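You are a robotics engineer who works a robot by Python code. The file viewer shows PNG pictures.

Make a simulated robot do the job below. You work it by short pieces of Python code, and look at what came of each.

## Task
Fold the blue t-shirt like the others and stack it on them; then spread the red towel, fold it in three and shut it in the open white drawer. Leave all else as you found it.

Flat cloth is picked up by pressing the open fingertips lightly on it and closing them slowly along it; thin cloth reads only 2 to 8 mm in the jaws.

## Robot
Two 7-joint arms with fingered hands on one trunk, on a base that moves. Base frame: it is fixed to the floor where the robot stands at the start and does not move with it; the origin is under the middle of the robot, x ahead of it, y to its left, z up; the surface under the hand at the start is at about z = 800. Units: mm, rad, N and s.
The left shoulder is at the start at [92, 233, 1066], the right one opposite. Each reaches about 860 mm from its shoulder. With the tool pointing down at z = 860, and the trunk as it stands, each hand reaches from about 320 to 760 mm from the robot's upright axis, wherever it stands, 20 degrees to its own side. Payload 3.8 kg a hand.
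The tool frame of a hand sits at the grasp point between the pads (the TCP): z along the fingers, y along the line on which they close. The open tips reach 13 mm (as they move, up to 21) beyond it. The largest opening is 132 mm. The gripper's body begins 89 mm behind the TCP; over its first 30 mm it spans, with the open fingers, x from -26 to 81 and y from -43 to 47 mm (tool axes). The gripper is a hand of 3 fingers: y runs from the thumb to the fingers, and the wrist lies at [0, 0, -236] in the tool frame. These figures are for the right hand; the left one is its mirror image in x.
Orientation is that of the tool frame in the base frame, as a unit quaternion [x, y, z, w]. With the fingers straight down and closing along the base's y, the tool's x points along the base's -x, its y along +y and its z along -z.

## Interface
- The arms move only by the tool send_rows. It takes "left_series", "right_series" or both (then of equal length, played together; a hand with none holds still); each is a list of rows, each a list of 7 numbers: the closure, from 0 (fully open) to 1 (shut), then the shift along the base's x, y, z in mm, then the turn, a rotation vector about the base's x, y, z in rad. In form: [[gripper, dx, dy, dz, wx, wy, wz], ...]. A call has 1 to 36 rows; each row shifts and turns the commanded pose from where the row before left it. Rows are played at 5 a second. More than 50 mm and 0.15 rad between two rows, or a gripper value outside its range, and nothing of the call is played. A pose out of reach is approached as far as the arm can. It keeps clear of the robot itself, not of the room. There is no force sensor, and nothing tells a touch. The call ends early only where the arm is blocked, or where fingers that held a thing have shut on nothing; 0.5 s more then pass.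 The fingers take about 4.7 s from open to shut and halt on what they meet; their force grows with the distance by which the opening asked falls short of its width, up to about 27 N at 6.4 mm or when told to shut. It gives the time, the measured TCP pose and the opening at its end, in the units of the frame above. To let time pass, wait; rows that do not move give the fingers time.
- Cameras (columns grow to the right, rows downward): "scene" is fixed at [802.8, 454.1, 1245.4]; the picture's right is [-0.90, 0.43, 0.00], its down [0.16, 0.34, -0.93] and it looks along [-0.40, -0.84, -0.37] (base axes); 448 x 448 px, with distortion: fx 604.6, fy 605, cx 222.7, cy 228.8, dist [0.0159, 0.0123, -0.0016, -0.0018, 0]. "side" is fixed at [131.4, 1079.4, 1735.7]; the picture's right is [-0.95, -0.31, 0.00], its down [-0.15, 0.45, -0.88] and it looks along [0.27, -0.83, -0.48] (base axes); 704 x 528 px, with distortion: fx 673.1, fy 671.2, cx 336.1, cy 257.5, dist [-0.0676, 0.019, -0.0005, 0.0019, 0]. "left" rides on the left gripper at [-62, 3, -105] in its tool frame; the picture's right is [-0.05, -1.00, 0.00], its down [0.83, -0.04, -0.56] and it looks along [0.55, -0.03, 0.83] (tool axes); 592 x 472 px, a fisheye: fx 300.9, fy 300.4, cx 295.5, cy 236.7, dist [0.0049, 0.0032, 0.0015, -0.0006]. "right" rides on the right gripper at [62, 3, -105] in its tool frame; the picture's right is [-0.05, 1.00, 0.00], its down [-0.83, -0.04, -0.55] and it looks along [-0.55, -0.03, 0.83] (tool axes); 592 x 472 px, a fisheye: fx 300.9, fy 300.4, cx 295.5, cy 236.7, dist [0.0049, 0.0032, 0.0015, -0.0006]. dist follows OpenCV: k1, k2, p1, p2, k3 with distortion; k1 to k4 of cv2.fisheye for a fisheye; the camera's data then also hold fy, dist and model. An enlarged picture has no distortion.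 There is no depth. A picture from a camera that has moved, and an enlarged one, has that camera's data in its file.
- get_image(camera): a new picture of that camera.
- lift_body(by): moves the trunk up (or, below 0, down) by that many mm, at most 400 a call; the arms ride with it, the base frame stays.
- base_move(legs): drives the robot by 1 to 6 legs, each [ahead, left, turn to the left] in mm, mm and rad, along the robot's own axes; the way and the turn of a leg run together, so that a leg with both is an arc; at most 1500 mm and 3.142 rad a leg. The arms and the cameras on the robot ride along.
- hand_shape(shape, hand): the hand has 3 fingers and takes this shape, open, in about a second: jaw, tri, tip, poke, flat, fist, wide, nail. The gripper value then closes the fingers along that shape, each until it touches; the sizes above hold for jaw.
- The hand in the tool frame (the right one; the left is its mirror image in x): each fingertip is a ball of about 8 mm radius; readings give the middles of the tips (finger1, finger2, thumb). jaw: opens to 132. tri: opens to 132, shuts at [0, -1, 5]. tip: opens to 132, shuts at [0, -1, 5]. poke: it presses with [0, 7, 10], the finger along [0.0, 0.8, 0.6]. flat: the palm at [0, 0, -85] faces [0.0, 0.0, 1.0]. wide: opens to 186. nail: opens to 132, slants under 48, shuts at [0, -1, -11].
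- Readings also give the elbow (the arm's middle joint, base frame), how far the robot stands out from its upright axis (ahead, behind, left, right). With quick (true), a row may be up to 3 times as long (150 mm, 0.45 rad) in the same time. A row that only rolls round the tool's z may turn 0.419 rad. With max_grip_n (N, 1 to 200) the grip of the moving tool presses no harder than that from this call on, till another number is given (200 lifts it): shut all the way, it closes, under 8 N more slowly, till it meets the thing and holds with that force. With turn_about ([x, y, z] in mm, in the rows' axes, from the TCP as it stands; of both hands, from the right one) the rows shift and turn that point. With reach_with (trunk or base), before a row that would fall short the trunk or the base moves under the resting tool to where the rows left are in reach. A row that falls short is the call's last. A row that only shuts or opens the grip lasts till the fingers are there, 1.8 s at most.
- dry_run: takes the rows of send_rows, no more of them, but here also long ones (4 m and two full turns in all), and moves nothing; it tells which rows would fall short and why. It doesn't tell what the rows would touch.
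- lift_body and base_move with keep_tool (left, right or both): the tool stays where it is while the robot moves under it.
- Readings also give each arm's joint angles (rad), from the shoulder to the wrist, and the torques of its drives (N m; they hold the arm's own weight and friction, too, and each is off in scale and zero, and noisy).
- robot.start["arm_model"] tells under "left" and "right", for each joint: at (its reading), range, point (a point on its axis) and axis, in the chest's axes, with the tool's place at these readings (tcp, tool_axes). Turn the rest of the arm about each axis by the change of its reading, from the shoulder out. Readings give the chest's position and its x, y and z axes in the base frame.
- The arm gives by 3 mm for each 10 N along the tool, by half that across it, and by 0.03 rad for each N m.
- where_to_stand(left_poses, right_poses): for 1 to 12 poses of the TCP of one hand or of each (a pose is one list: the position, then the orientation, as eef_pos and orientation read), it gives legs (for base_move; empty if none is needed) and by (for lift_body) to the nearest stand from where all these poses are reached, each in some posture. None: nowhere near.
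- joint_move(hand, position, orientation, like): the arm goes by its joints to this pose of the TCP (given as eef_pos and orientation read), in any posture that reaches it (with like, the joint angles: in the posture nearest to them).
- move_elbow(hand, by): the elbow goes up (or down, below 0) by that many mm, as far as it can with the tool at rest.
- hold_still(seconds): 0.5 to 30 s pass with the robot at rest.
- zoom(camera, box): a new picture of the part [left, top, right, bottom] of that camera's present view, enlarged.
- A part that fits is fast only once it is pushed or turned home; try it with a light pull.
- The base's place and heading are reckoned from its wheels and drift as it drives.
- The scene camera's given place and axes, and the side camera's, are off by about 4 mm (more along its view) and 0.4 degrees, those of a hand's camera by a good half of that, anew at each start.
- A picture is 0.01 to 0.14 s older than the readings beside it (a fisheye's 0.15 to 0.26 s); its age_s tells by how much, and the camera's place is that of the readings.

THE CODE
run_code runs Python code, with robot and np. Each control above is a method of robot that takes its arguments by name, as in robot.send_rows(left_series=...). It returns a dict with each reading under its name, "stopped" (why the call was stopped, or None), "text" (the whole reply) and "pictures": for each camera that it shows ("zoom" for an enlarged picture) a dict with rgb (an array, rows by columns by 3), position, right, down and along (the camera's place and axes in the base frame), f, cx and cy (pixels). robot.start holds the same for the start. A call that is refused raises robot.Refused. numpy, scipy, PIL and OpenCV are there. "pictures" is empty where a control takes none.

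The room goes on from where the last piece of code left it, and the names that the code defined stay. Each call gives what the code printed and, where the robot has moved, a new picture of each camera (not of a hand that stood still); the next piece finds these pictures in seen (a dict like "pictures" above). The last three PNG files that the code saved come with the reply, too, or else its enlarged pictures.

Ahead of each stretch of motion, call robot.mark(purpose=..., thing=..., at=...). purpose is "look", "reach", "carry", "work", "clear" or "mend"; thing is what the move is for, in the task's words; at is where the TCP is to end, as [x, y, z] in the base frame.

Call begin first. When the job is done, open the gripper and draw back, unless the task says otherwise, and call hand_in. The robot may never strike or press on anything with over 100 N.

Request:
begin()

```text
The code runs in /workdir/runs/start0.
t: 0.0
left_eef_pos: [439.6, 42.4, 940.5]
left_orientation: [-0.003, 1.0, -0.002, 0.003]
left_finger_gap: 132.0
left_shape: jaw
left_fingertips: [[-11.0, 73.1, 4.8], [11.8, 73.4, 4.6], [1.1, -74.6, 3.8]]
left_joint angles: [2.349, 0.939, -1.435, 1.895, -1.213, 1.517, -0.11]
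left_joint torques: [18.42, 3.08, 8.64, -1.93, -0.08, 0.04, -0.08]
left_elbow: [375.9, 335.9, 1181.1]
right_eef_pos: [338.0, -277.3, 970.0]
right_orientation: [0.0, 1.0, 0.001, -0.003]
right_finger_gap: 132.0
right_shape: jaw
right_fingertips: [[11.7, 74.2, 5.1], [-11.9, 74.0, 3.9], [0.8, -75.1, 4.0]]
right_joint angles: [0.593, 2.251, 0.257, 2.279, -0.869, 1.388, 2.44]
right_joint torques: [5.52, 7.54, 4.27, -3.72, 0.01, -0.06, 0.05]
right_elbow: [130.9, -488.9, 1242.0]
trunk travel left (down, up): [-354.0, 127.0]
robot x, y, heading: [3.1, -2.5, 0.002]
stands out: [520.0, 280.0, 390.0, 570.0]
chest position: [46.0, 0.0, 1053.5]
chest axes: [[0.8771, 0.0, -0.4802], [0.0, 1.0, 0.0], [0.4802, 0.0, 0.8771]]
at 0 s; pictures: scene, right, left, side
```

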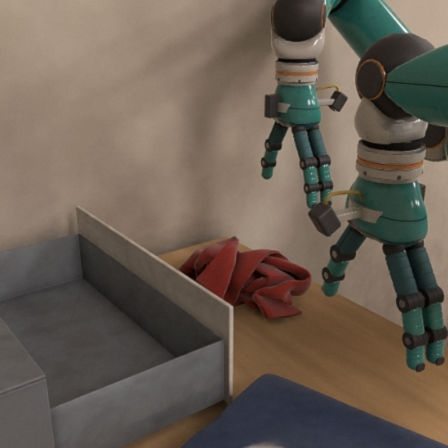

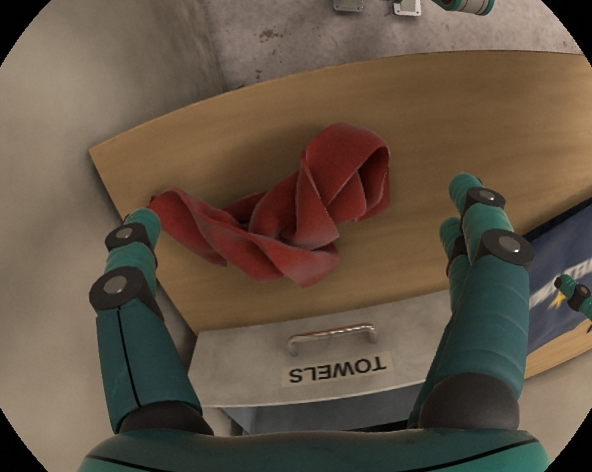

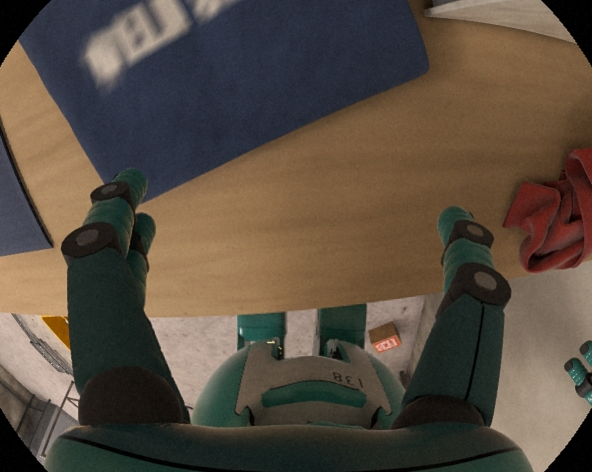

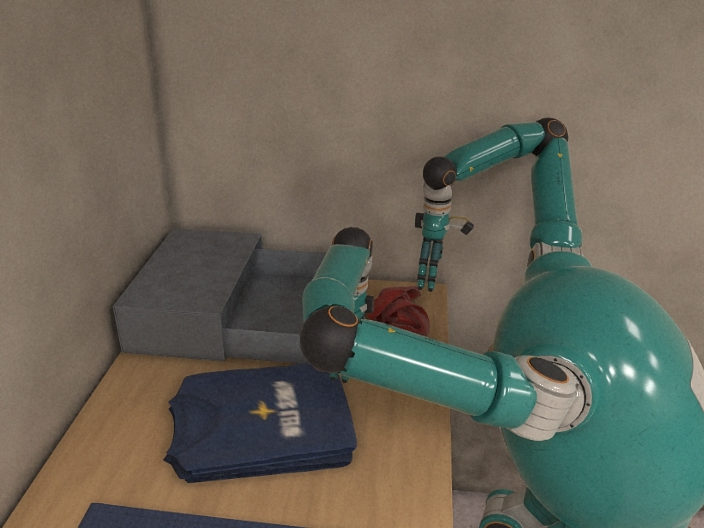

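```python
import numpy as np, cv2
from PIL import Image
print(robot.start.keys())
for k,v in robot.start['pictures'].items():
    print(k,{a:b for a,b in v.items() if a!='rgb'})
print(robot.start['arm_model'])
z1=robot.zoom(camera='side',box=[0,300,400,528])
z2=robot.zoom(camera='side',box=[100,200,460,400])
print(z1['pictures'].keys())
```

```text
dict_keys(['stopped', 'text', 't', 'left_eef_pos', 'left_orientation', 'left_finger_gap', 'left_shape', 'left_fingertips', 'left_joint angles', 'left_joint torques', 'left_elbow', 'right_eef_pos', 'right_orientation', 'right_finger_gap', 'right_shape', 'right_fingertips', 'right_joint angles', 'right_joint torques', 'right_elbow', 'trunk travel left (down, up)', 'robot x, y, heading', 'stands out', 'chest position', 'chest axes', 'pictures', 'arm_model'])
scene {'position': array([ 802.8,  454.1, 1245.4]), 'right': array([-0.9033,  0.429 ,  0.    ]), 'down': array([ 0.1606,  0.3383, -0.9272]), 'along': array([-0.3978, -0.8376, -0.3745]), 'f': 604.6, 'cx': 222.7, 'cy': 228.8, 'fy': 605.0, 'dist': array([ 0.0159,  0.0123, -0.0016, -0.0018,  0.    ]), 'model': 'radial', 'age_s': 0.032}
right {'position': array([ 276.5, -274.5, 1074.4]), 'right': array([5.150e-02, 9.987e-01, 5.000e-04]), 'down': array([ 0.8342, -0.0432,  0.5498]), 'along': array([ 0.5492, -0.0279, -0.8352]), 'f': 300.9, 'cx': 295.5, 'cy': 236.7, 'fy': 300.4, 'dist': array([ 0.0049,  0.0032,  0.0015, -0.0006]), 'model': 'fisheye', 'age_s': 0.235}
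left {'position': array([ 501.5,   45.7, 1044.9]), 'right': array([ 0.059 , -0.9983,  0.0042]), 'down': array([-0.8324, -0.0469,  0.5521]), 'along': array([-0.551 , -0.0361, -0.8337]), 'f': 300.9, 'cx': 295.5, 'cy': 236.7, 'fy': 300.4, 'dist': array([ 0.0049,  0.0032,  0.0015, -0.0006]), 'model': 'fisheye', 'age_s': 0.207}
side {'position': array([ 131.4, 1079.4, 1735.7]), 'right': array([-0.9502, -0.3118,  0.    ]), 'down': array([-0.1488,  0.4535, -0.8787]), 'along': array([ 0.274 , -0.8349, -0.4773]), 'f': 673.1, 'cx': 336.1, 'cy': 257.5, 'fy': 671.2, 'dist': array([-0.0676,  0.019 , -0.0005,  0.0019,  0.    ]), 'model': 'radial', 'age_s': 0.034}
{'left': {'at': [2.34886, 0.93881, -1.43536, 1.89543, -1.21213, 1.51634, -0.10978], 'range': [[-1.15192, 2.96706], [-0.40143, 2.56563], [-2.56563, 2.56563], [0.03491, 2.51327], [-2.86234, 2.86234], [-2.00713, 2.00713], [-3.00197, 3.00197]], 'point': [[20.0, 173.9, 0.0], [34.5, 232.6, 33.2], [89.8, 271.6, 102.3], [228.5, 335.7, 271.0], [259.7, 243.9, 294.5], [285.3, 43.2, 296.9], [312.0, 43.0, 248.8]], 'axis': [[0.0, -0.9553, -0.2955], [-0.7019, -0.2105, 0.6805], [-0.5719, -0.4031, -0.7145], [0.7528, 0.0884, -0.6523], [-0.1267, 0.9919, -0.0118], [0.8691, 0.1167, 0.4807], [-0.4843, 0.0034, 0.8749]], 'slides': [False, False, False, False, False, False, False], 'tcp': [399.8, 42.4, 90.2], 'tool_axes': [[-0.8749, -0.0071, -0.4843], [-0.0046, 1.0, -0.0064], [0.4843, -0.0034, -0.8749]]}, 'right': {'at': [0.59289, 2.252, 0.25726, 2.27923, -0.86848, 1.38806, 2.4398], 'range': [[-1.15192, 2.96706], [-0.40143, 2.56563], [-2.56563, 2.56563], [0.03491, 2.51327], [-2.86234, 2.86234], [-2.00713, 2.00713], [-3.00197, 3.00197]], 'point': [[20.0, -173.9, 0.0], [31.4, -241.9, 3.3], [11.3, -318.8, 58.4], [-15.8, -489.3, 206.8], [53.8, -429.6, 246.1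], [184.1, -277.6, 275.0], [210.3, -277.5, 226.6]], 'axis': [[0.0, -0.9553, 0.2955], [-0.8293, -0.1651, -0.5338], [-0.2079, -0.7956, 0.5691], [-0.7126, 0.5217, 0.469], [0.6441, 0.7515, 0.1426], [-0.6726, 0.6452, -0.3624], [0.4754, 0.0014, -0.8798]], 'slides': [False, False, False, False, False, False, False], 'tcp': [296.5, -277.2, 67.1], 'tool_axes': [[-0.8798, -0.0005, -0.4754], [-0.0011, 1.0, 0.001], [0.4754, 0.0014, -0.8798]]}}
dict_keys(['zoom'])
at 0 s; pictures: 002_zoom.png, 003_zoom.png
```

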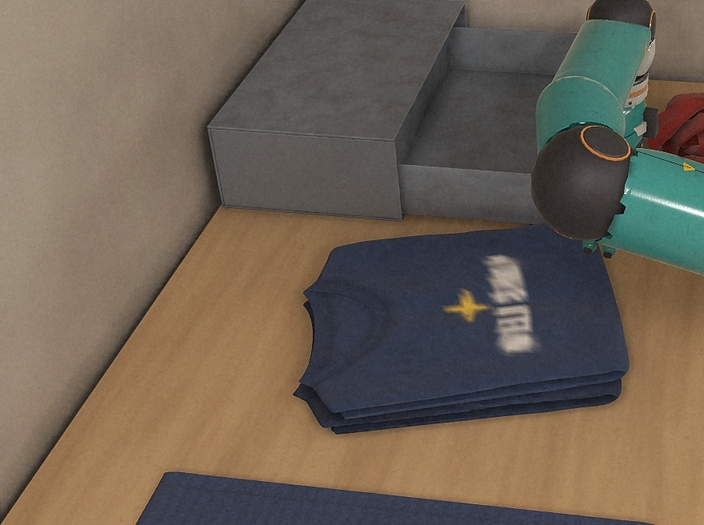

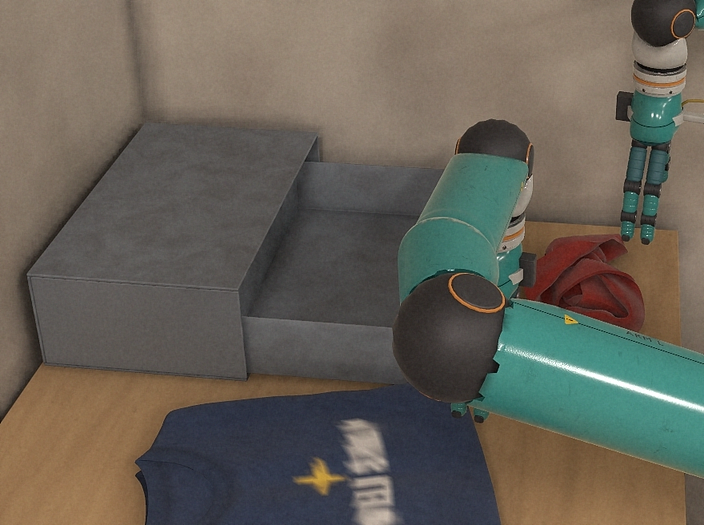

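```python
from scipy.spatial.transform import Rotation as R
def proj(p,P):
    P=np.asarray(P,float); d=P-np.asarray(p['position'])
    x=d@np.asarray(p['right']); y=d@np.asarray(p['down']); z=d@np.asarray(p['along'])
    f=p['f']; fy=p.get('fy',f); dist=p.get('dist'); m=p.get('model')
    if m=='fisheye':
        r=np.hypot(x,y)+1e-9; th=np.arctan2(r,z)
        k=dist; td=th*(1+k[0]*th**2+k[1]*th**4+k[2]*th**6+k[3]*th**8)
        u=f*td*x/r+p['cx']; v=fy*td*y/r+p['cy']
        bad=th>1.35
    else:
        a=x/z;b=y/z; r2=a*a+b*b
        bad=(z<=0)
        if dist is not None:
            k1,k2,p1,p2,k3=dist
            rad=1+k1*r2+k2*r2**2+k3*r2**3
            a,b=a*rad+2*p1*a*b+p2*(r2+2*a*a), b*rad+p1*(r2+2*b*b)+2*p2*a*b
            bad=bad|(r2>1.2)
        u=f*a+p['cx']; v=fy*b+p['cy']
    u=np.where(bad,-1e4,u); v=np.where(bad,-1e4,v)
    return np.stack([u,v],-1)
def ray(p,uv):
    f=p['f']; fy=p.get('fy',f); dist=p.get('dist'); m=p.get('model')
    K=np.array([[f,0,p['cx']],[0,fy,p['cy']],[0,0,1.]])
    u=np.array([[uv]],float)
    if m=='fisheye':
        a=(uv[0]-p['cx'])/f;b=(uv[1]-p['cy'])/fy; td=np.hypot(a,b)+1e-12; th=td;k=dist
        for i in range(30): th=td/(1+k[0]*th**2+k[1]*th**4+k[2]*th**6+k[3]*th**8)
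        c=np.array([np.sin(th)*a/td,np.sin(th)*b/td,np.cos(th)])
    else:
        n=cv2.undistortPoints(u,K,np.array(dist,float) if dist is not None else None)[0,0]
        c=np.array([n[0],n[1],1.])
    d=c[0]*np.asarray(p['right'])+c[1]*np.asarray(p['down'])+c[2]*np.asarray(p['along'])
    return d/np.linalg.norm(d)
def hit(p,uv,z=800):
    d=ray(p,uv); o=np.asarray(p['position']); return (o+d*(z-o[2])/d[2]).round(1)
def tri(*obs):
    A=np.zeros((3,3));b=np.zeros(3)
    for p,uv in obs:
        d=ray(p,uv);M=np.eye(3)-np.outer(d,d);A+=M;b+=M@np.asarray(p['position'])
    X=np.linalg.solve(A,b)
    res=[np.linalg.norm((np.eye(3)-np.outer(ray(p,uv),ray(p,uv)))@(X-np.asarray(p['position']))) for p,uv in obs]
    return X.round(1),np.round(res,1)
def top(p,xr,yr,z=800,s=1.0,name=None,grid=50,gain=1.0):
    # picture: up=+x, left=+y
    xs=np.arange(xr[1],xr[0],-1/s); ys=np.arange(yr[1],yr[0],-1/s)
    Y,X=np.meshgrid(ys,xs)
    uv=proj(p,np.stack([X,Y,np.full_like(X,z)],-1)).astype(np.float32)
    im=cv2.remap(np.ascontiguousarray(p['rgb']),uv[...,0],uv[...,1],cv2.INTER_CUBIC)
    im=np.clip(im.astype(float)*gain,0,255).astype(np.uint8)
    if grid:
        ov=im.copy()
        for x in range(int(np.ceil(xr[0]/grid))*grid,int(xr[1])+1,grid):
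            r=int(round((xr[1]-x)*s)); cv2.line(ov,(0,r),(im.shape[1],r),(255,255,255),1)
        for y in range(int(np.ceil(yr[0]/grid))*grid,int(yr[1])+1,grid):
            c=int(round((yr[1]-y)*s)); cv2.line(ov,(c,0),(c,im.shape[0]),(255,255,255),1)
        im=cv2.addWeighted(im,0.82,ov,0.18,0)
        g2=grid*2 if s*grid<45 else grid
        for x in range(int(np.ceil(xr[0]/g2))*g2,int(xr[1])+1,g2):
            r=int(round((xr[1]-x)*s)); cv2.putText(im,str(x),(1,r+4),0,0.38,(255,255,0),1)
        for y in range(int(np.ceil(yr[0]/g2))*g2,int(yr[1])+1,g2):
            c=int(round((yr[1]-y)*s)); cv2.putText(im,str(y),(c-12,11),0,0.38,(0,255,255),1)
    if name: Image.fromarray(im).save(name)
    return im
S0=robot.start['pictures']
top(S0['side'],(200,1100),(-600,600),name='a.png',s=0.8,gain=1.3)
top(S0['left'],(200,1100),(-600,900),name='b.png',s=0.7,gain=1.3)
top(S0['right'],(200,1100),(-600,600),name='c.png',s=0.8,gain=1.3)
```

```text
at 0 s; pictures: a.png, b.png, c.png
```

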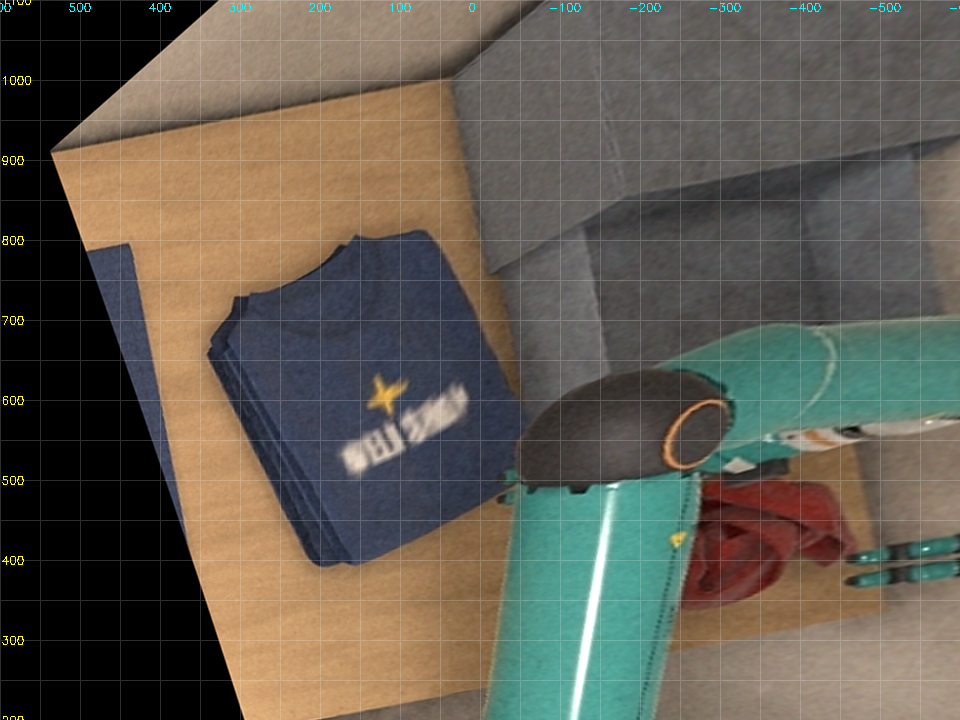

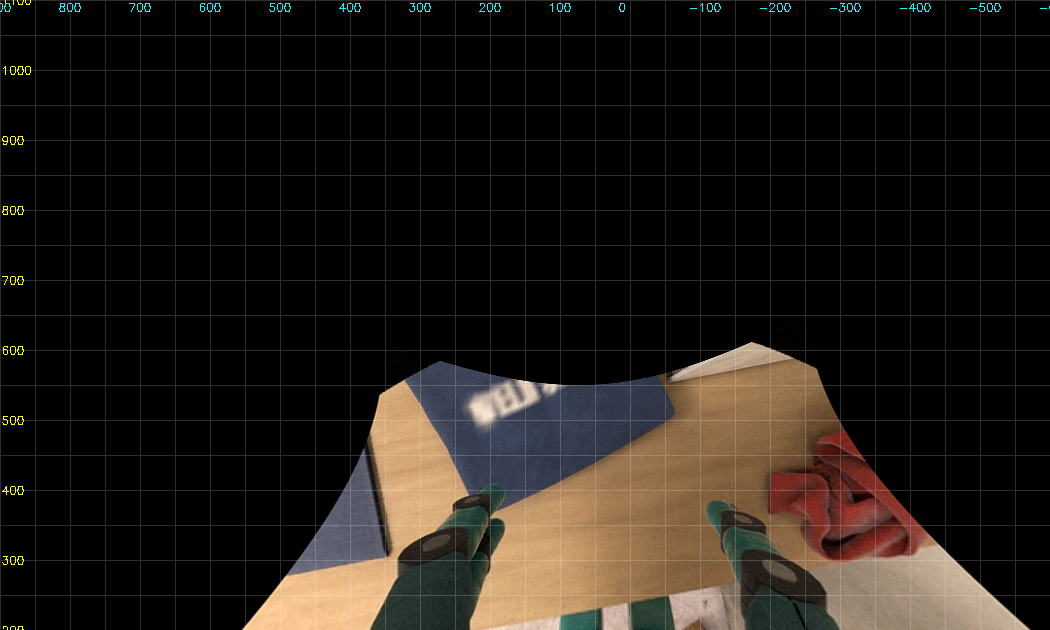

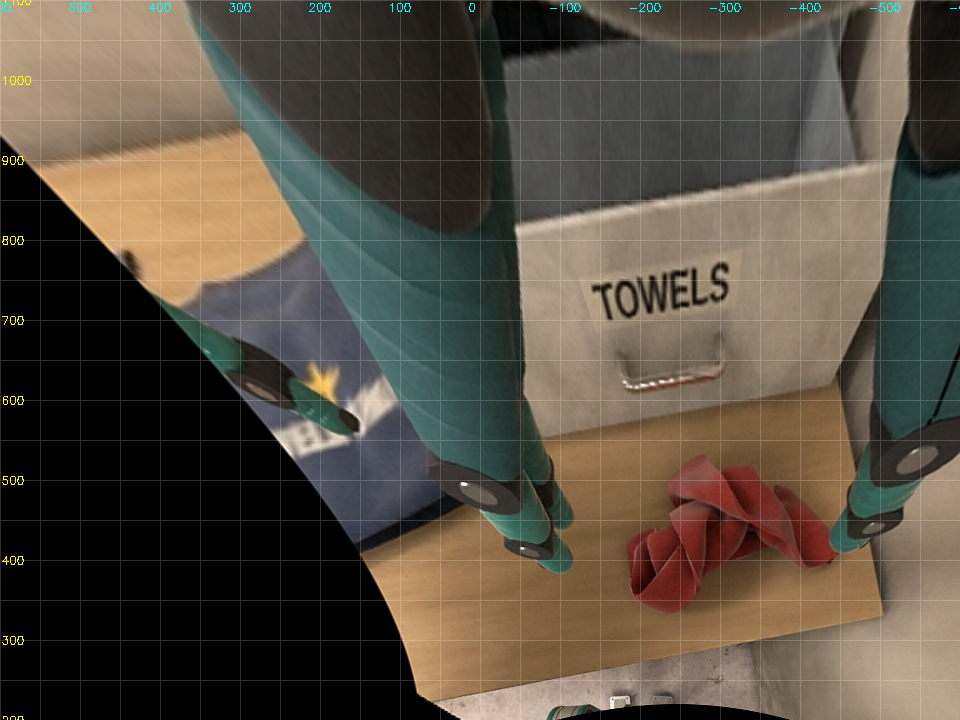

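```python
z=robot.zoom(camera='left',box=[0,60,200,300])
z=robot.zoom(camera='side',box=[60,440,300,528])
z=robot.zoom(camera='side',box=[150,350,380,500])
```

```text
at 0 s; pictures: 004_zoom.png, 005_zoom.png, 006_zoom.png
```

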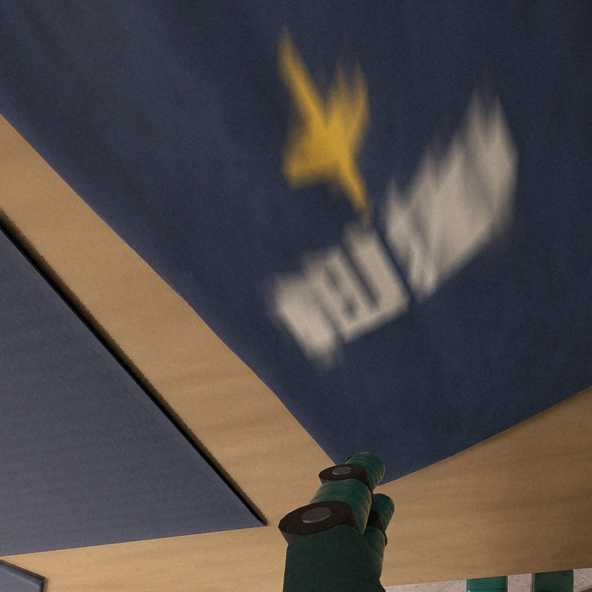

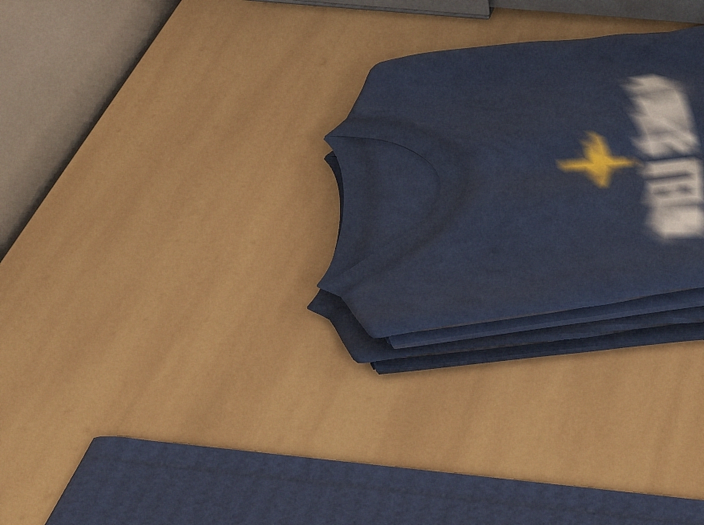

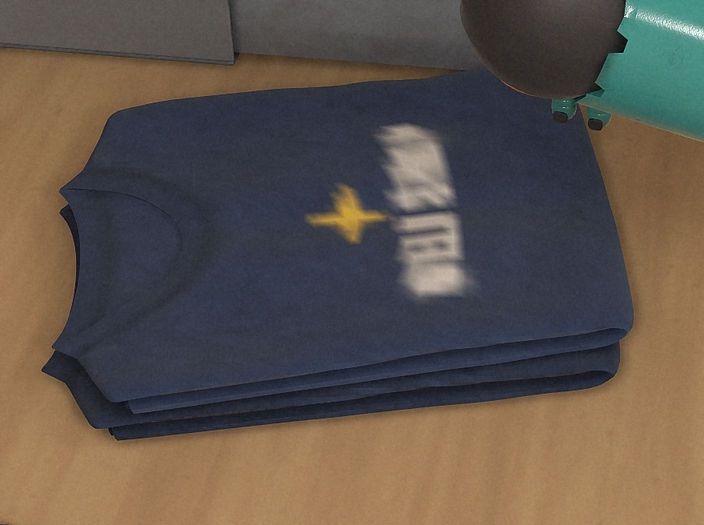

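```python
z=robot.zoom(camera='left',box=[0,240,230,470])
z=robot.zoom(camera='left',box=[170,270,430,450])
z=robot.zoom(camera='right',box=[250,0,560,120])
```

```text
at 0 s; pictures: 007_zoom.png, 008_zoom.png, 009_zoom.png
```

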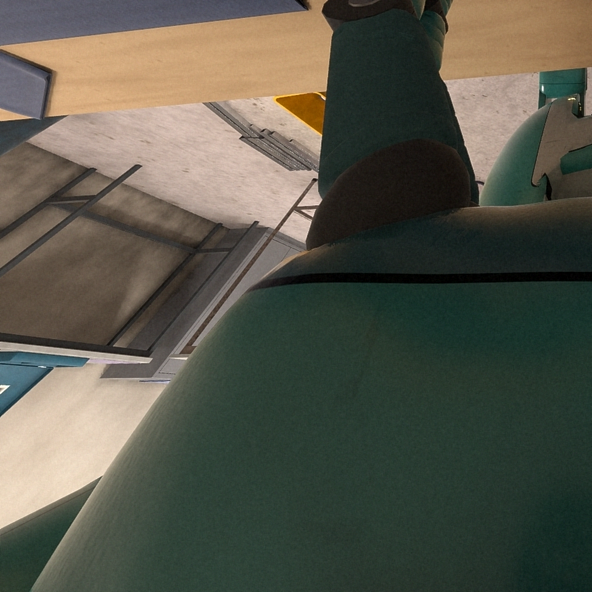

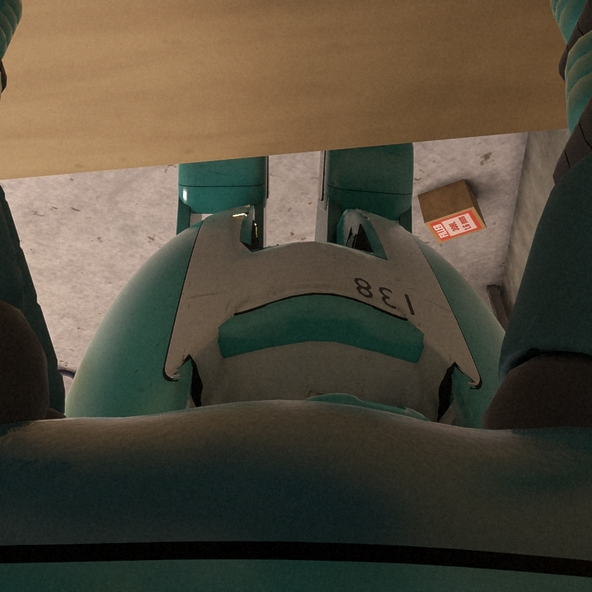

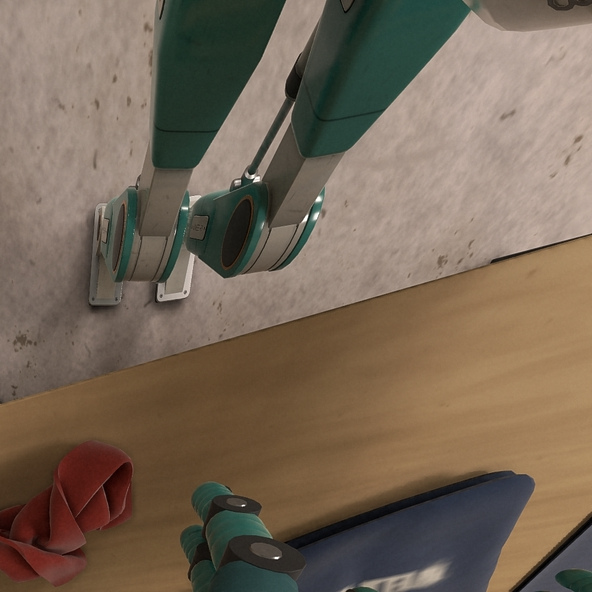

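```python
z=robot.zoom(camera='left',box=[0,150,100,330]); pL=z['pictures']['zoom']
z=robot.zoom(camera='right',box=[470,60,592,260]); pR=z['pictures']['zoom']
print({a:b for a,b in pL.items() if a!='rgb'})
# table edge
for p,uvs in [(S0['right'],[(89,151),(300,71),(450,53),(580,53)]),(S0['left'],[(5,312),(200,315),(400,300)]),(S0['side'],[(449,290),(451,400),(452,520)])]:
    print([hit(p,uv) for uv in uvs])
```

```text
{'position': array([ 501.5,   45.7, 1044.9]), 'right': array([ 0.059 , -0.9983,  0.0042]), 'down': array([-0.8324, -0.0469,  0.5521]), 'along': array([-0.551 , -0.0361, -0.8337]), 'f': 627.1, 'cx': 1020.0, 'cy': 283.9, 'age_s': 0.207}
[array([ 333.4, -502.7,  800. ]), array([ 285.4, -270.9,  800. ]), array([ 261.7, -131.2,  800. ]), array([222.9,  53.1, 800. ])]
[array([129.4, 596.4, 800. ]), array([214.3, 148.5, 800. ]), array([254.6, -97. , 800. ])]
[array([ 324.4, -477.8,  800. ]), array([243.2, -34.9, 800. ]), array([188. , 274.7, 800. ])]
at 0 s; pictures: 010_zoom.png, 011_zoom.png
```

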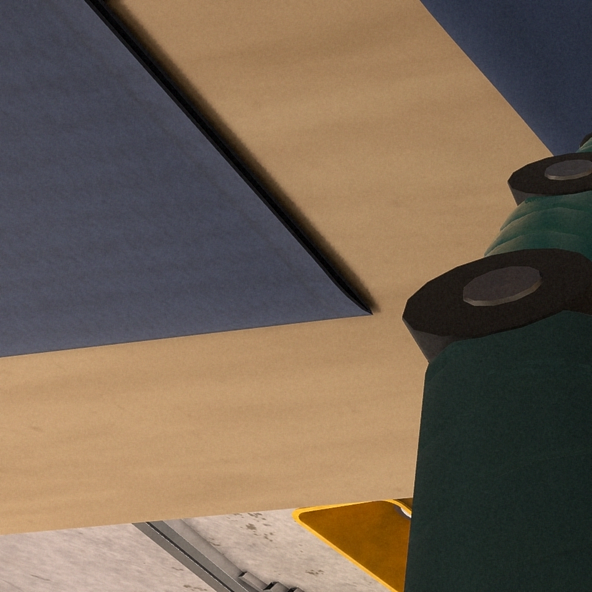

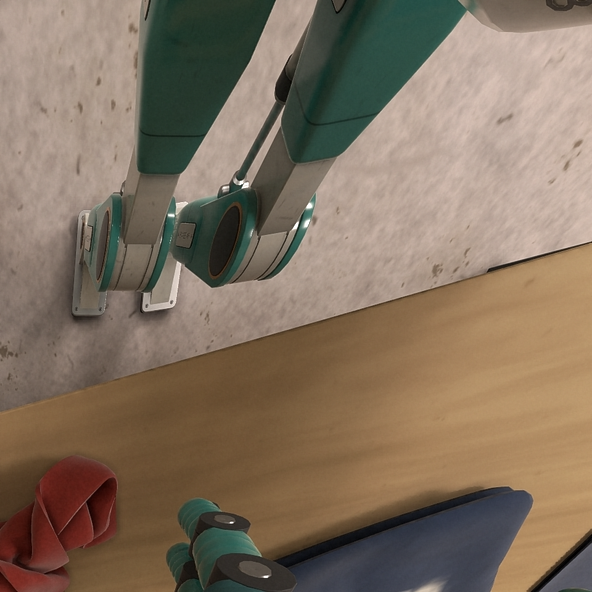

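```python
A=0.1835
U=np.array([np.cos(A),np.sin(A),0]);V=np.array([-np.sin(A),np.cos(A),0]);Z=np.array([0,0,1.])
def B(u,v,z): return u*U+v*V+z*Z
def T(P): P=np.asarray(P,float); return np.stack([P@U,P@V,P[...,2]],-1).round(1)
R0=R.from_quat([0,1,0,0])
def ori(yaw=0,fwd=0,side=0):
    # yaw about z in table frame (deg); fwd: tips lean to +u; side: tips lean to +v
    return R.from_rotvec(U*np.radians(side))*R.from_rotvec(-V*np.radians(fwd))*R.from_rotvec(Z*(A+np.radians(yaw)))*R0
def topT(p,ur,vr,z=800,s=1.0,name=None,grid=50,gain=1.0):
    q=dict(p)
    M=np.array([U,V,Z])
    for k in ['position','right','down','along']: q[k]=M@np.asarray(p[k])
    return top(q,ur,vr,z,s,name,grid,gain)
def pose(P,r): return list(map(float,P))+list(map(float,r.as_quat()))
for uu in [700,780,860,940]:
  for fw,yaw in [(0,90),(30,0)]:
    try:
        r=robot.where_to_stand(left_poses=[pose(B(uu,920,815),ori(yaw,fw))],right_poses=[pose(B(uu,320,815),ori(yaw,fw))])
        print(uu,fw,r['text'][:300])
    except Exception as e: print(uu,e)
```

```text
700 0 legs: [[0.0, 675.0, 0.0], [0.0, 0.0, 0.262]]
by: 0.0
700 30 legs: [[0.0, 450.0, 0.0]]
by: 0.0
780 0 legs: [[75.0, 675.0, 0.0], [0.0, 0.0, 0.262]]
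by: 100.0
780 30 legs: [[0.0, 600.0, 0.0], [0.0, 0.0, 0.262]]
by: 0.0
860 0 legs: None
by: None
860 30 legs: [[75.0, 675.0, 0.0], [0.0, 0.0, 0.262]]
by: 100.0
940 0 legs: None
by: None
940 30 legs: None
by: None
at 0 s; pictures: scene, side
```

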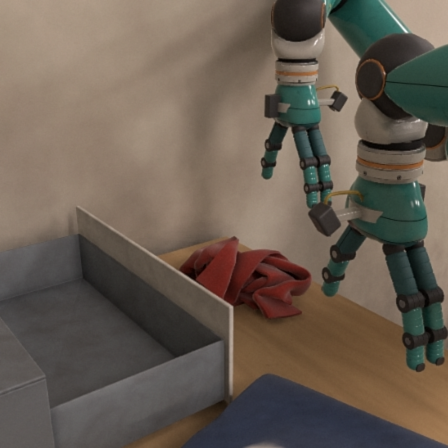

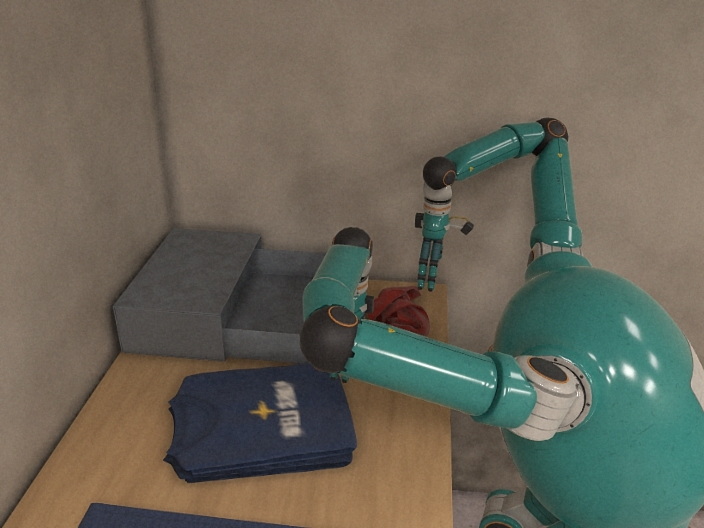

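```python
def hity(p,uv,y=0):
    d=ray(p,uv); o=np.asarray(p['position']); return (o+d*(y-o[1])/d[1]).round(0)
for uv in [(493,350),(505,305),(560,266),(620,285),(690,340),(505,440),(525,490),(482,515),(520,490)]:
    print(uv,hity(S0['side'],uv))
z=robot.zoom(camera='side',box=[420,240,704,528])
# feet, knees
print(hit(S0['right'],(348,10),0),hit(S0['right'],(408,13),0))
for uv in [(240,320),(283,320),(320,318),(364,315),(302,340),(302,355),(302,390)]:
    print(uv,[hit(S0['left'],uv,zz) for zz in (400,600,800,900)])
```

```text
(493, 350) [171.   0. 971.]
(505, 305) [ 161.    0. 1075.]
(560, 266) [  79.    0. 1171.]
(620, 285) [ -24.    0. 1151.]
(690, 340) [-157.    0. 1065.]
(505, 440) [122.   0. 753.]
(525, 490) [ 64.   0. 626.]
(482, 515) [143.   0. 520.]
(520, 490) [ 74.   0. 623.]
[ 94.5 -90.9   0. ] [ 89.2 119.8   0. ]
(240, 320) [array([-264. ,  180.8,  400. ]), array([-26.6, 138.9, 600. ]), array([210.8,  97. , 800. ]), array([329.5,  76.1, 900. ])]
(283, 320) [array([-251.8,   39.1,  400. ]), array([-18.2,  41.2, 600. ]), array([215.4,  43.2, 800. ]), array([332.2,  44.2, 900. ])]
(320, 318) [array([-235.9,  -80.1,  400. ]), array([ -7.2, -41.1, 600. ]), array([221.5,  -2.1, 800. ]), array([335.8,  17.4, 900. ])]
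(364, 315) [array([-219. , -223.9,  400. ]), array([   4.4, -140.3,  600. ]), array([227.9, -56.7, 800. ]), array([339.6, -14.9, 900. ])]
(302, 340) [array([-358. ,  -30.7,  400. ]), array([-91.4,  -7. , 600. ]), array([175.1,  16.7, 800. ]), array([308.4,  28.5, 900. ])]
(302, 355) [array([-453.8,  -37.9,  400. ]), array([-157.5,  -11.9,  600. ]), array([138.7,  14. , 800. ]), array([286.9,  26.9, 900. ])]
(302, 390) [array([-744.9,  -59.8,  400. ]), array([-358.4,  -27.1,  600. ]), array([ 28.2,   5.6, 800. ]), array([221.4,  22. , 900. ])]
at 0 s; pictures: 021_zoom.png
```

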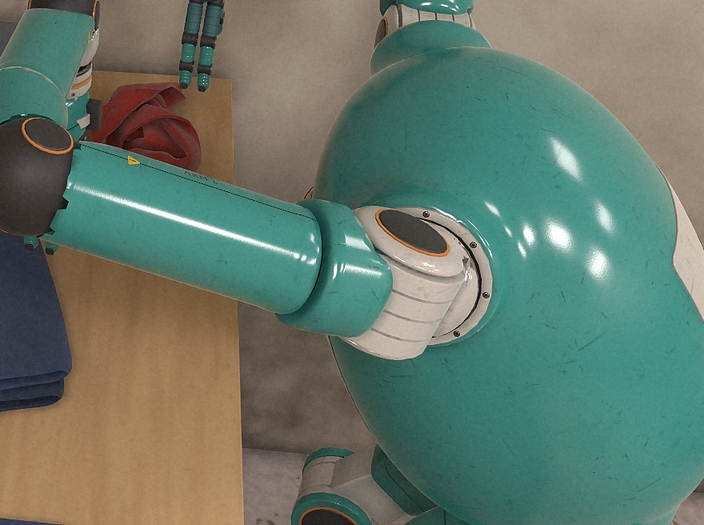

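```python
z=robot.zoom(camera='left',box=[0,240,230,470]); p=z['pictures']['zoom']
for uv in [(140,166),(92,170),(220,223),(256,222),(316,180),(280,98),(205,103),(315,168),(5,150)]:
    print(uv,T(hit(p,uv,0)))
```

```text
(140, 166) [-1260.3  3596.3     0. ]
(92, 170) [-1265.9  4013.8     0. ]
(220, 223) [-2331.5  3959.4     0. ]
(256, 222) [-2356.1  3599.2     0. ]
(316, 180) [-1640.   2453.3     0. ]
(280, 98) [-662.3 1970.8    0. ]
(205, 103) [-647.6 2448.5    0. ]
(315, 168) [-1460.9  2331.1     0. ]
(5, 150) [-939.3 4293.1    0. ]
at 0 s; pictures: 022_zoom.png
```

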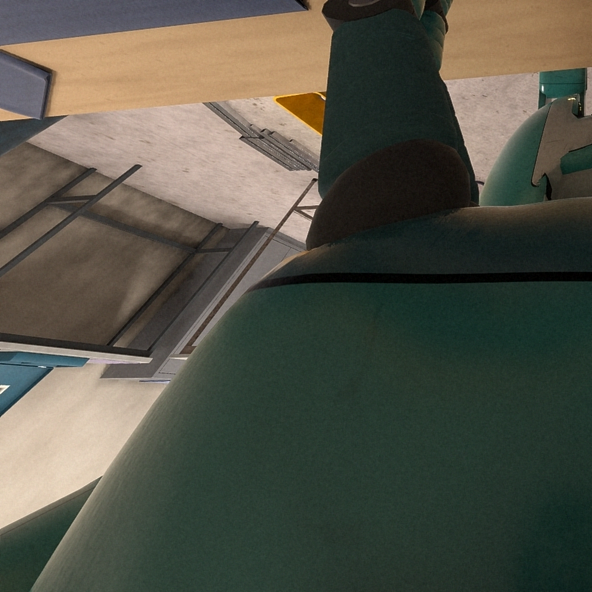

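```python
for uv in [(52,70),(45,118),(0,108),(0,52),(308,10),(0,45)]:
    print(uv,T(hit(p,uv,803)))
AM=robot.start['arm_model']
from scipy.optimize import least_squares
def fk(h,q,full=False):
    m=AM[h]; Rr=np.eye(3); t=np.zeros(3); pts=[]
    for i in range(7):
        a=np.array(m['axis'][i]);a=a/np.linalg.norm(a);p0=np.array(m['point'][i])
        pts.append(Rr@p0+t)
        Ri=R.from_rotvec(a*(q[i]-m['at'][i])).as_matrix()
        t=t+Rr@(p0-Ri@p0); Rr=Rr@Ri
    P=Rr@np.array(m['tcp'])+t; M=Rr@np.array(m['tool_axes']).T
    return (P,M,np.array(pts)) if full else (P,M)
st=robot.start
C=np.array(st['chest axes']).T; c0=np.array(st['chest position'])
for h in ('left','right'):
    P,M,pts=fk(h,st[h+'_joint angles'],True); print(C@P+c0,(C@M).round(2)); print((pts@C.T+c0).round(0))
```

```text
(52, 70) [319.4 660.4 803. ]
(45, 118) [234.1 790.1 803. ]
(0, 108) [262.4 823.5 803. ]
(0, 52) [353.9 684.2 803. ]
(308, 10) [364.4 280.1 803. ]
(0, 45) [363.4 669.7 803. ]
[440.33294841  42.52540886 940.86272994] [[-1.   -0.01  0.01]
 [-0.01  1.   -0.  ]
 [-0.01 -0.   -1.  ]]
[[  64.  174. 1044.]
 [  92.  233. 1066.]
 [ 174.  272. 1100.]
 [ 377.  336. 1182.]
 [ 415.  244. 1187.]
 [ 439.   43. 1177.]
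 [ 439.   43. 1122.]]
[ 338.43360138 -277.22296955  969.91322318] [[-1.   -0.   -0.01]
 [-0.    1.    0.  ]
 [ 0.01  0.   -1.  ]]
[[  64. -174. 1044.]
 [  75. -242. 1041.]
 [  84. -319. 1099.]
 [ 131. -489. 1242.]
 [ 211. -430. 1243.]
 [ 340. -278. 1206.]
 [ 339. -278. 1151.]]
at 0 s; pictures: none, as the robot has not moved
```

```python
last=robot.start
def leg_to(u,v,head=None):
    head=A if head is None else head
    x,y,h=last['robot x, y, heading']; d=B(u,v,0)[:2]-np.array([x,y]); th=head-h
    c,s=np.cos(h),np.sin(h); db=np.array([c*d[0]+s*d[1],-s*d[0]+c*d[1]])
    if abs(th)>1e-4:
        M=np.array([[np.sin(th),-(1-np.cos(th))],[1-np.cos(th),np.sin(th)]])/th
        db=np.linalg.solve(M,db)
    return [float(db[0]),float(db[1]),float(th)]
def show(r):
    global last
    last=r
    print('t',r['t'],'stopped',r['stopped'])
    x,y,h=r['robot x, y, heading']; print('base',T([x,y,0])[:2],round(h-A,3),'chest',T(r['chest position']),'trunk',r['trunk travel left (down, up)'])
    for h in ('left','right'):
        M=R.from_quat(r[h+'_orientation']).as_matrix()
        print(h,T(r[h+'_eef_pos']),'gap',r[h+'_finger_gap'],'z',(np.array([U,V,Z])@M[:,2]).round(2),'y',(np.array([U,V,Z])@M[:,1]).round(2),'q',np.round(r[h+'_joint angles'],2),'elb',T(r[h+'_elbow']))
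    return r
robot.mark(purpose='reach',thing='blue t-shirt',at=list(B(370,640,940)))
lg=leg_to(-70,600);print(lg)
r=show(robot.base_move(legs=[lg]))
```

```text
[-127.11678688810721, 594.7796643916037, 0.1815]
t 5.7 stopped None
base [-71.3 624.4] 0.006 chest [ -27.5  624.4 1053.5] trunk [-354.0, 127.0]
left [366.2 670.2 940.8] gap 132.0 z [ 0.01 -0.   -1.  ] y [-0.02  1.   -0.  ] q [ 2.35  0.94 -1.44  1.9  -1.21  1.52 -0.11] elb [ 300.7  963.3 1181.1]
right [267.5 350.  970.1] gap 132.0 z [-0.01  0.   -1.  ] y [-0.01  1.    0.  ] q [ 0.59  2.25  0.26  2.28 -0.87  1.39  2.44] elb [  62.8  135.8 1243.1]
at 6 s; pictures: scene, right, left, side
```

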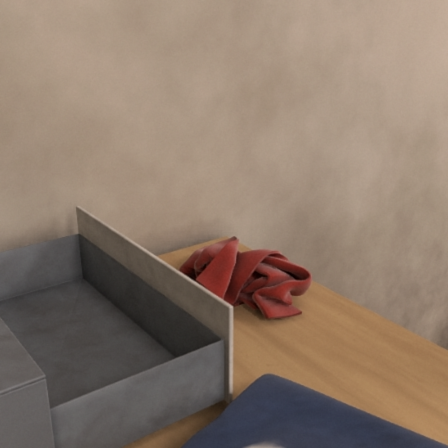

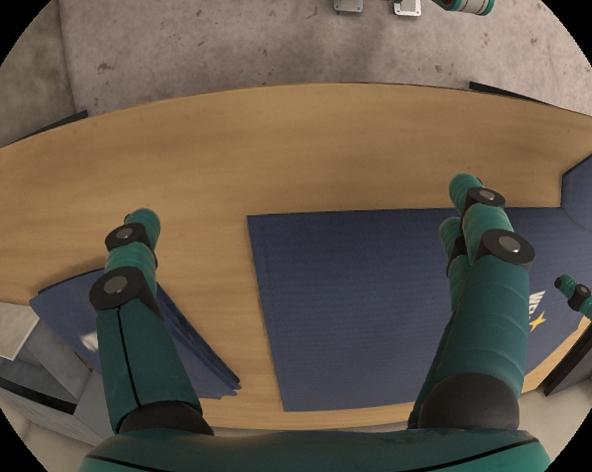

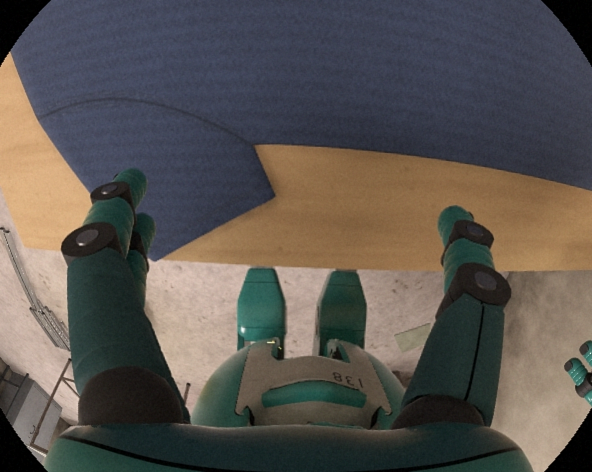

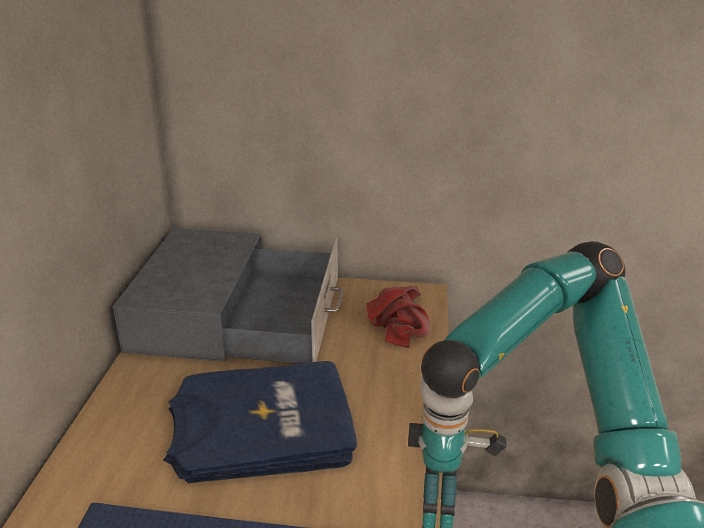

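```python
S1=dict(seen)
z=robot.zoom(camera='right',box=[470,220,592,400]);p=z['pictures']['zoom']
Image.fromarray(p['rgb']).save('c.png')
topT(seen['right'],(200,1050),(-200,1200),name='a.png',s=0.8,gain=1.4)
topT(seen['left'],(150,650),(200,1200),name='b.png',s=1,gain=1.4)
```

```text
at 6 s; pictures: c.png, a.png, b.png
```

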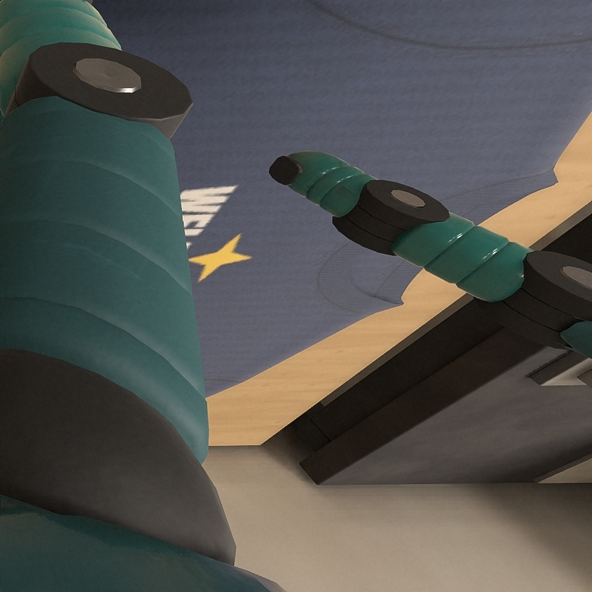

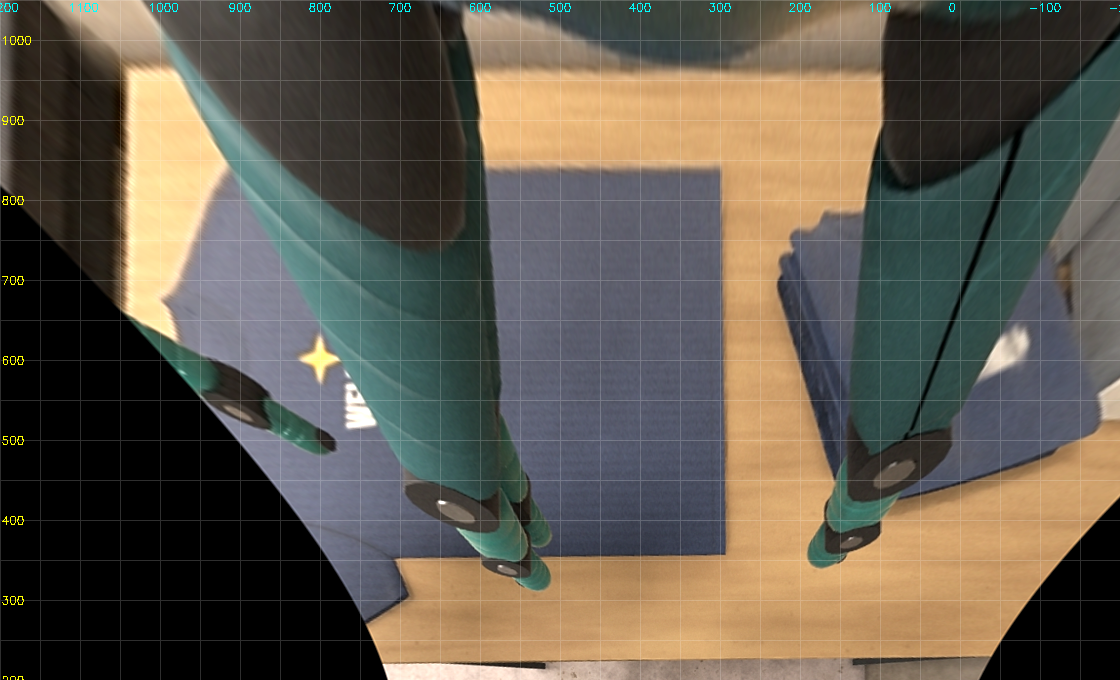

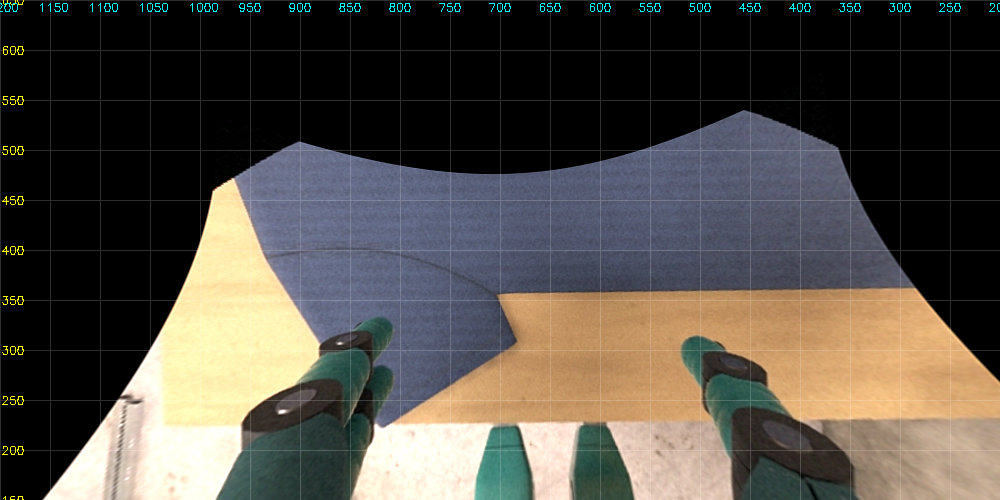

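```python
zs=robot.zoom(camera='side',box=[150,340,380,500])['pictures']['zoom']
zc=robot.zoom(camera='scene',box=[150,300,448,448])['pictures']['zoom']
zr=robot.zoom(camera='right',box=[20,250,260,420])['pictures']['zoom']
```

```text
at 6 s; pictures: 026_zoom.png, 027_zoom.png, 028_zoom.png
```

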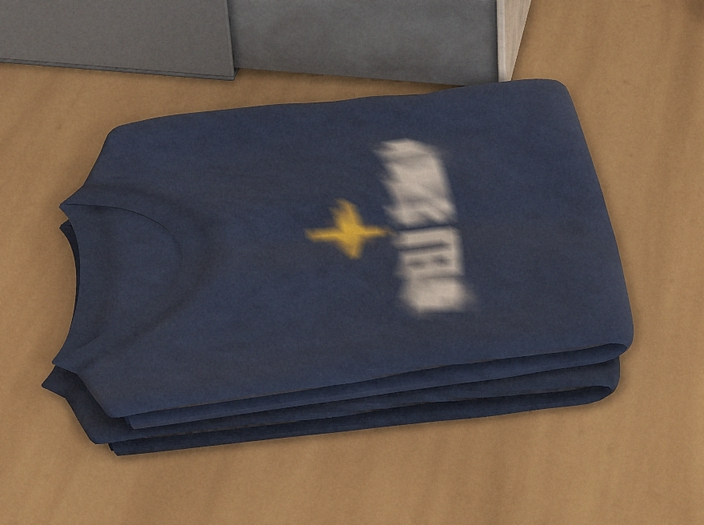

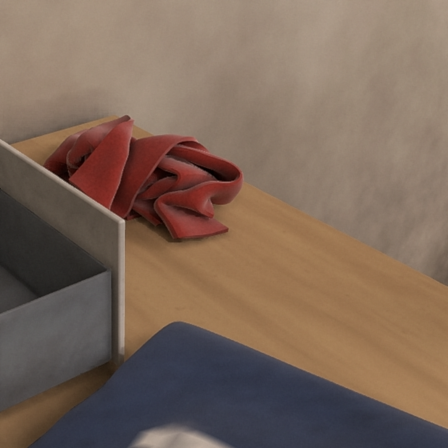

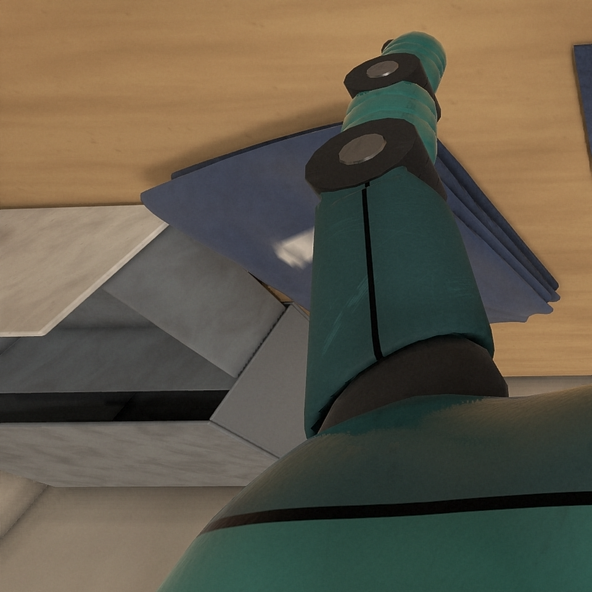

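```python
X,res=tri((zs,(562,82)),(zc,(178,322)),(S0['left'],(429,70)));print(T(X),res)
X,res=tri((zs,(562,82)),(S0['left'],(429,70)));print(T(X),res)
# table height from the table's right near corner and the hem corner
X,res=tri((S0['right'],(89,151)),(S0['side'],(448.5,284)));print('table corner',T(X),res)
X,res=tri((S1['right'],(563,207)),(S1['left'],(253,145)));print('armpit',T(X),res)
for zz in (840,850):
    print(zz,[T(hit(zs,uv,zz))[:2] for uv in [(562,82),(633,338),(110,416),(112,127),(60,206),(53,362),(346,236)]])
topT(zs,(350,850),(-200,300),z=845,s=1.5,name='a.png',gain=1.6)
topT(S1['side'],(200,1050),(-600,300),z=800,s=1,name='b.png',gain=1.4)
```

```text
[ 489.8 -140.5  829.7] [2.4 1.7 2. ]
[ 490.7 -145.2  823.6] [0.8 0.8]
table corner [ 234.5 -548.3  807.6] [1.1 1.1]
armpit [353.3 705.9 804.5] [4.1 4.1]
840 [array([ 488.5, -123.5]), array([411. , 121.6]), array([705.6, 224.3]), array([791.9, -31.4]), array([798.7,  52.5]), array([753.6, 187.7]), array([604.9,  55.9])]
850 [array([ 486.7, -110.6]), array([410.1, 131.9]), array([701.4, 233.3]), array([786.7, -19.5]), array([793.4,  63.6]), array([748.8, 197.2]), array([601.8,  66.8])]
at 6 s; pictures: a.png, b.png
```

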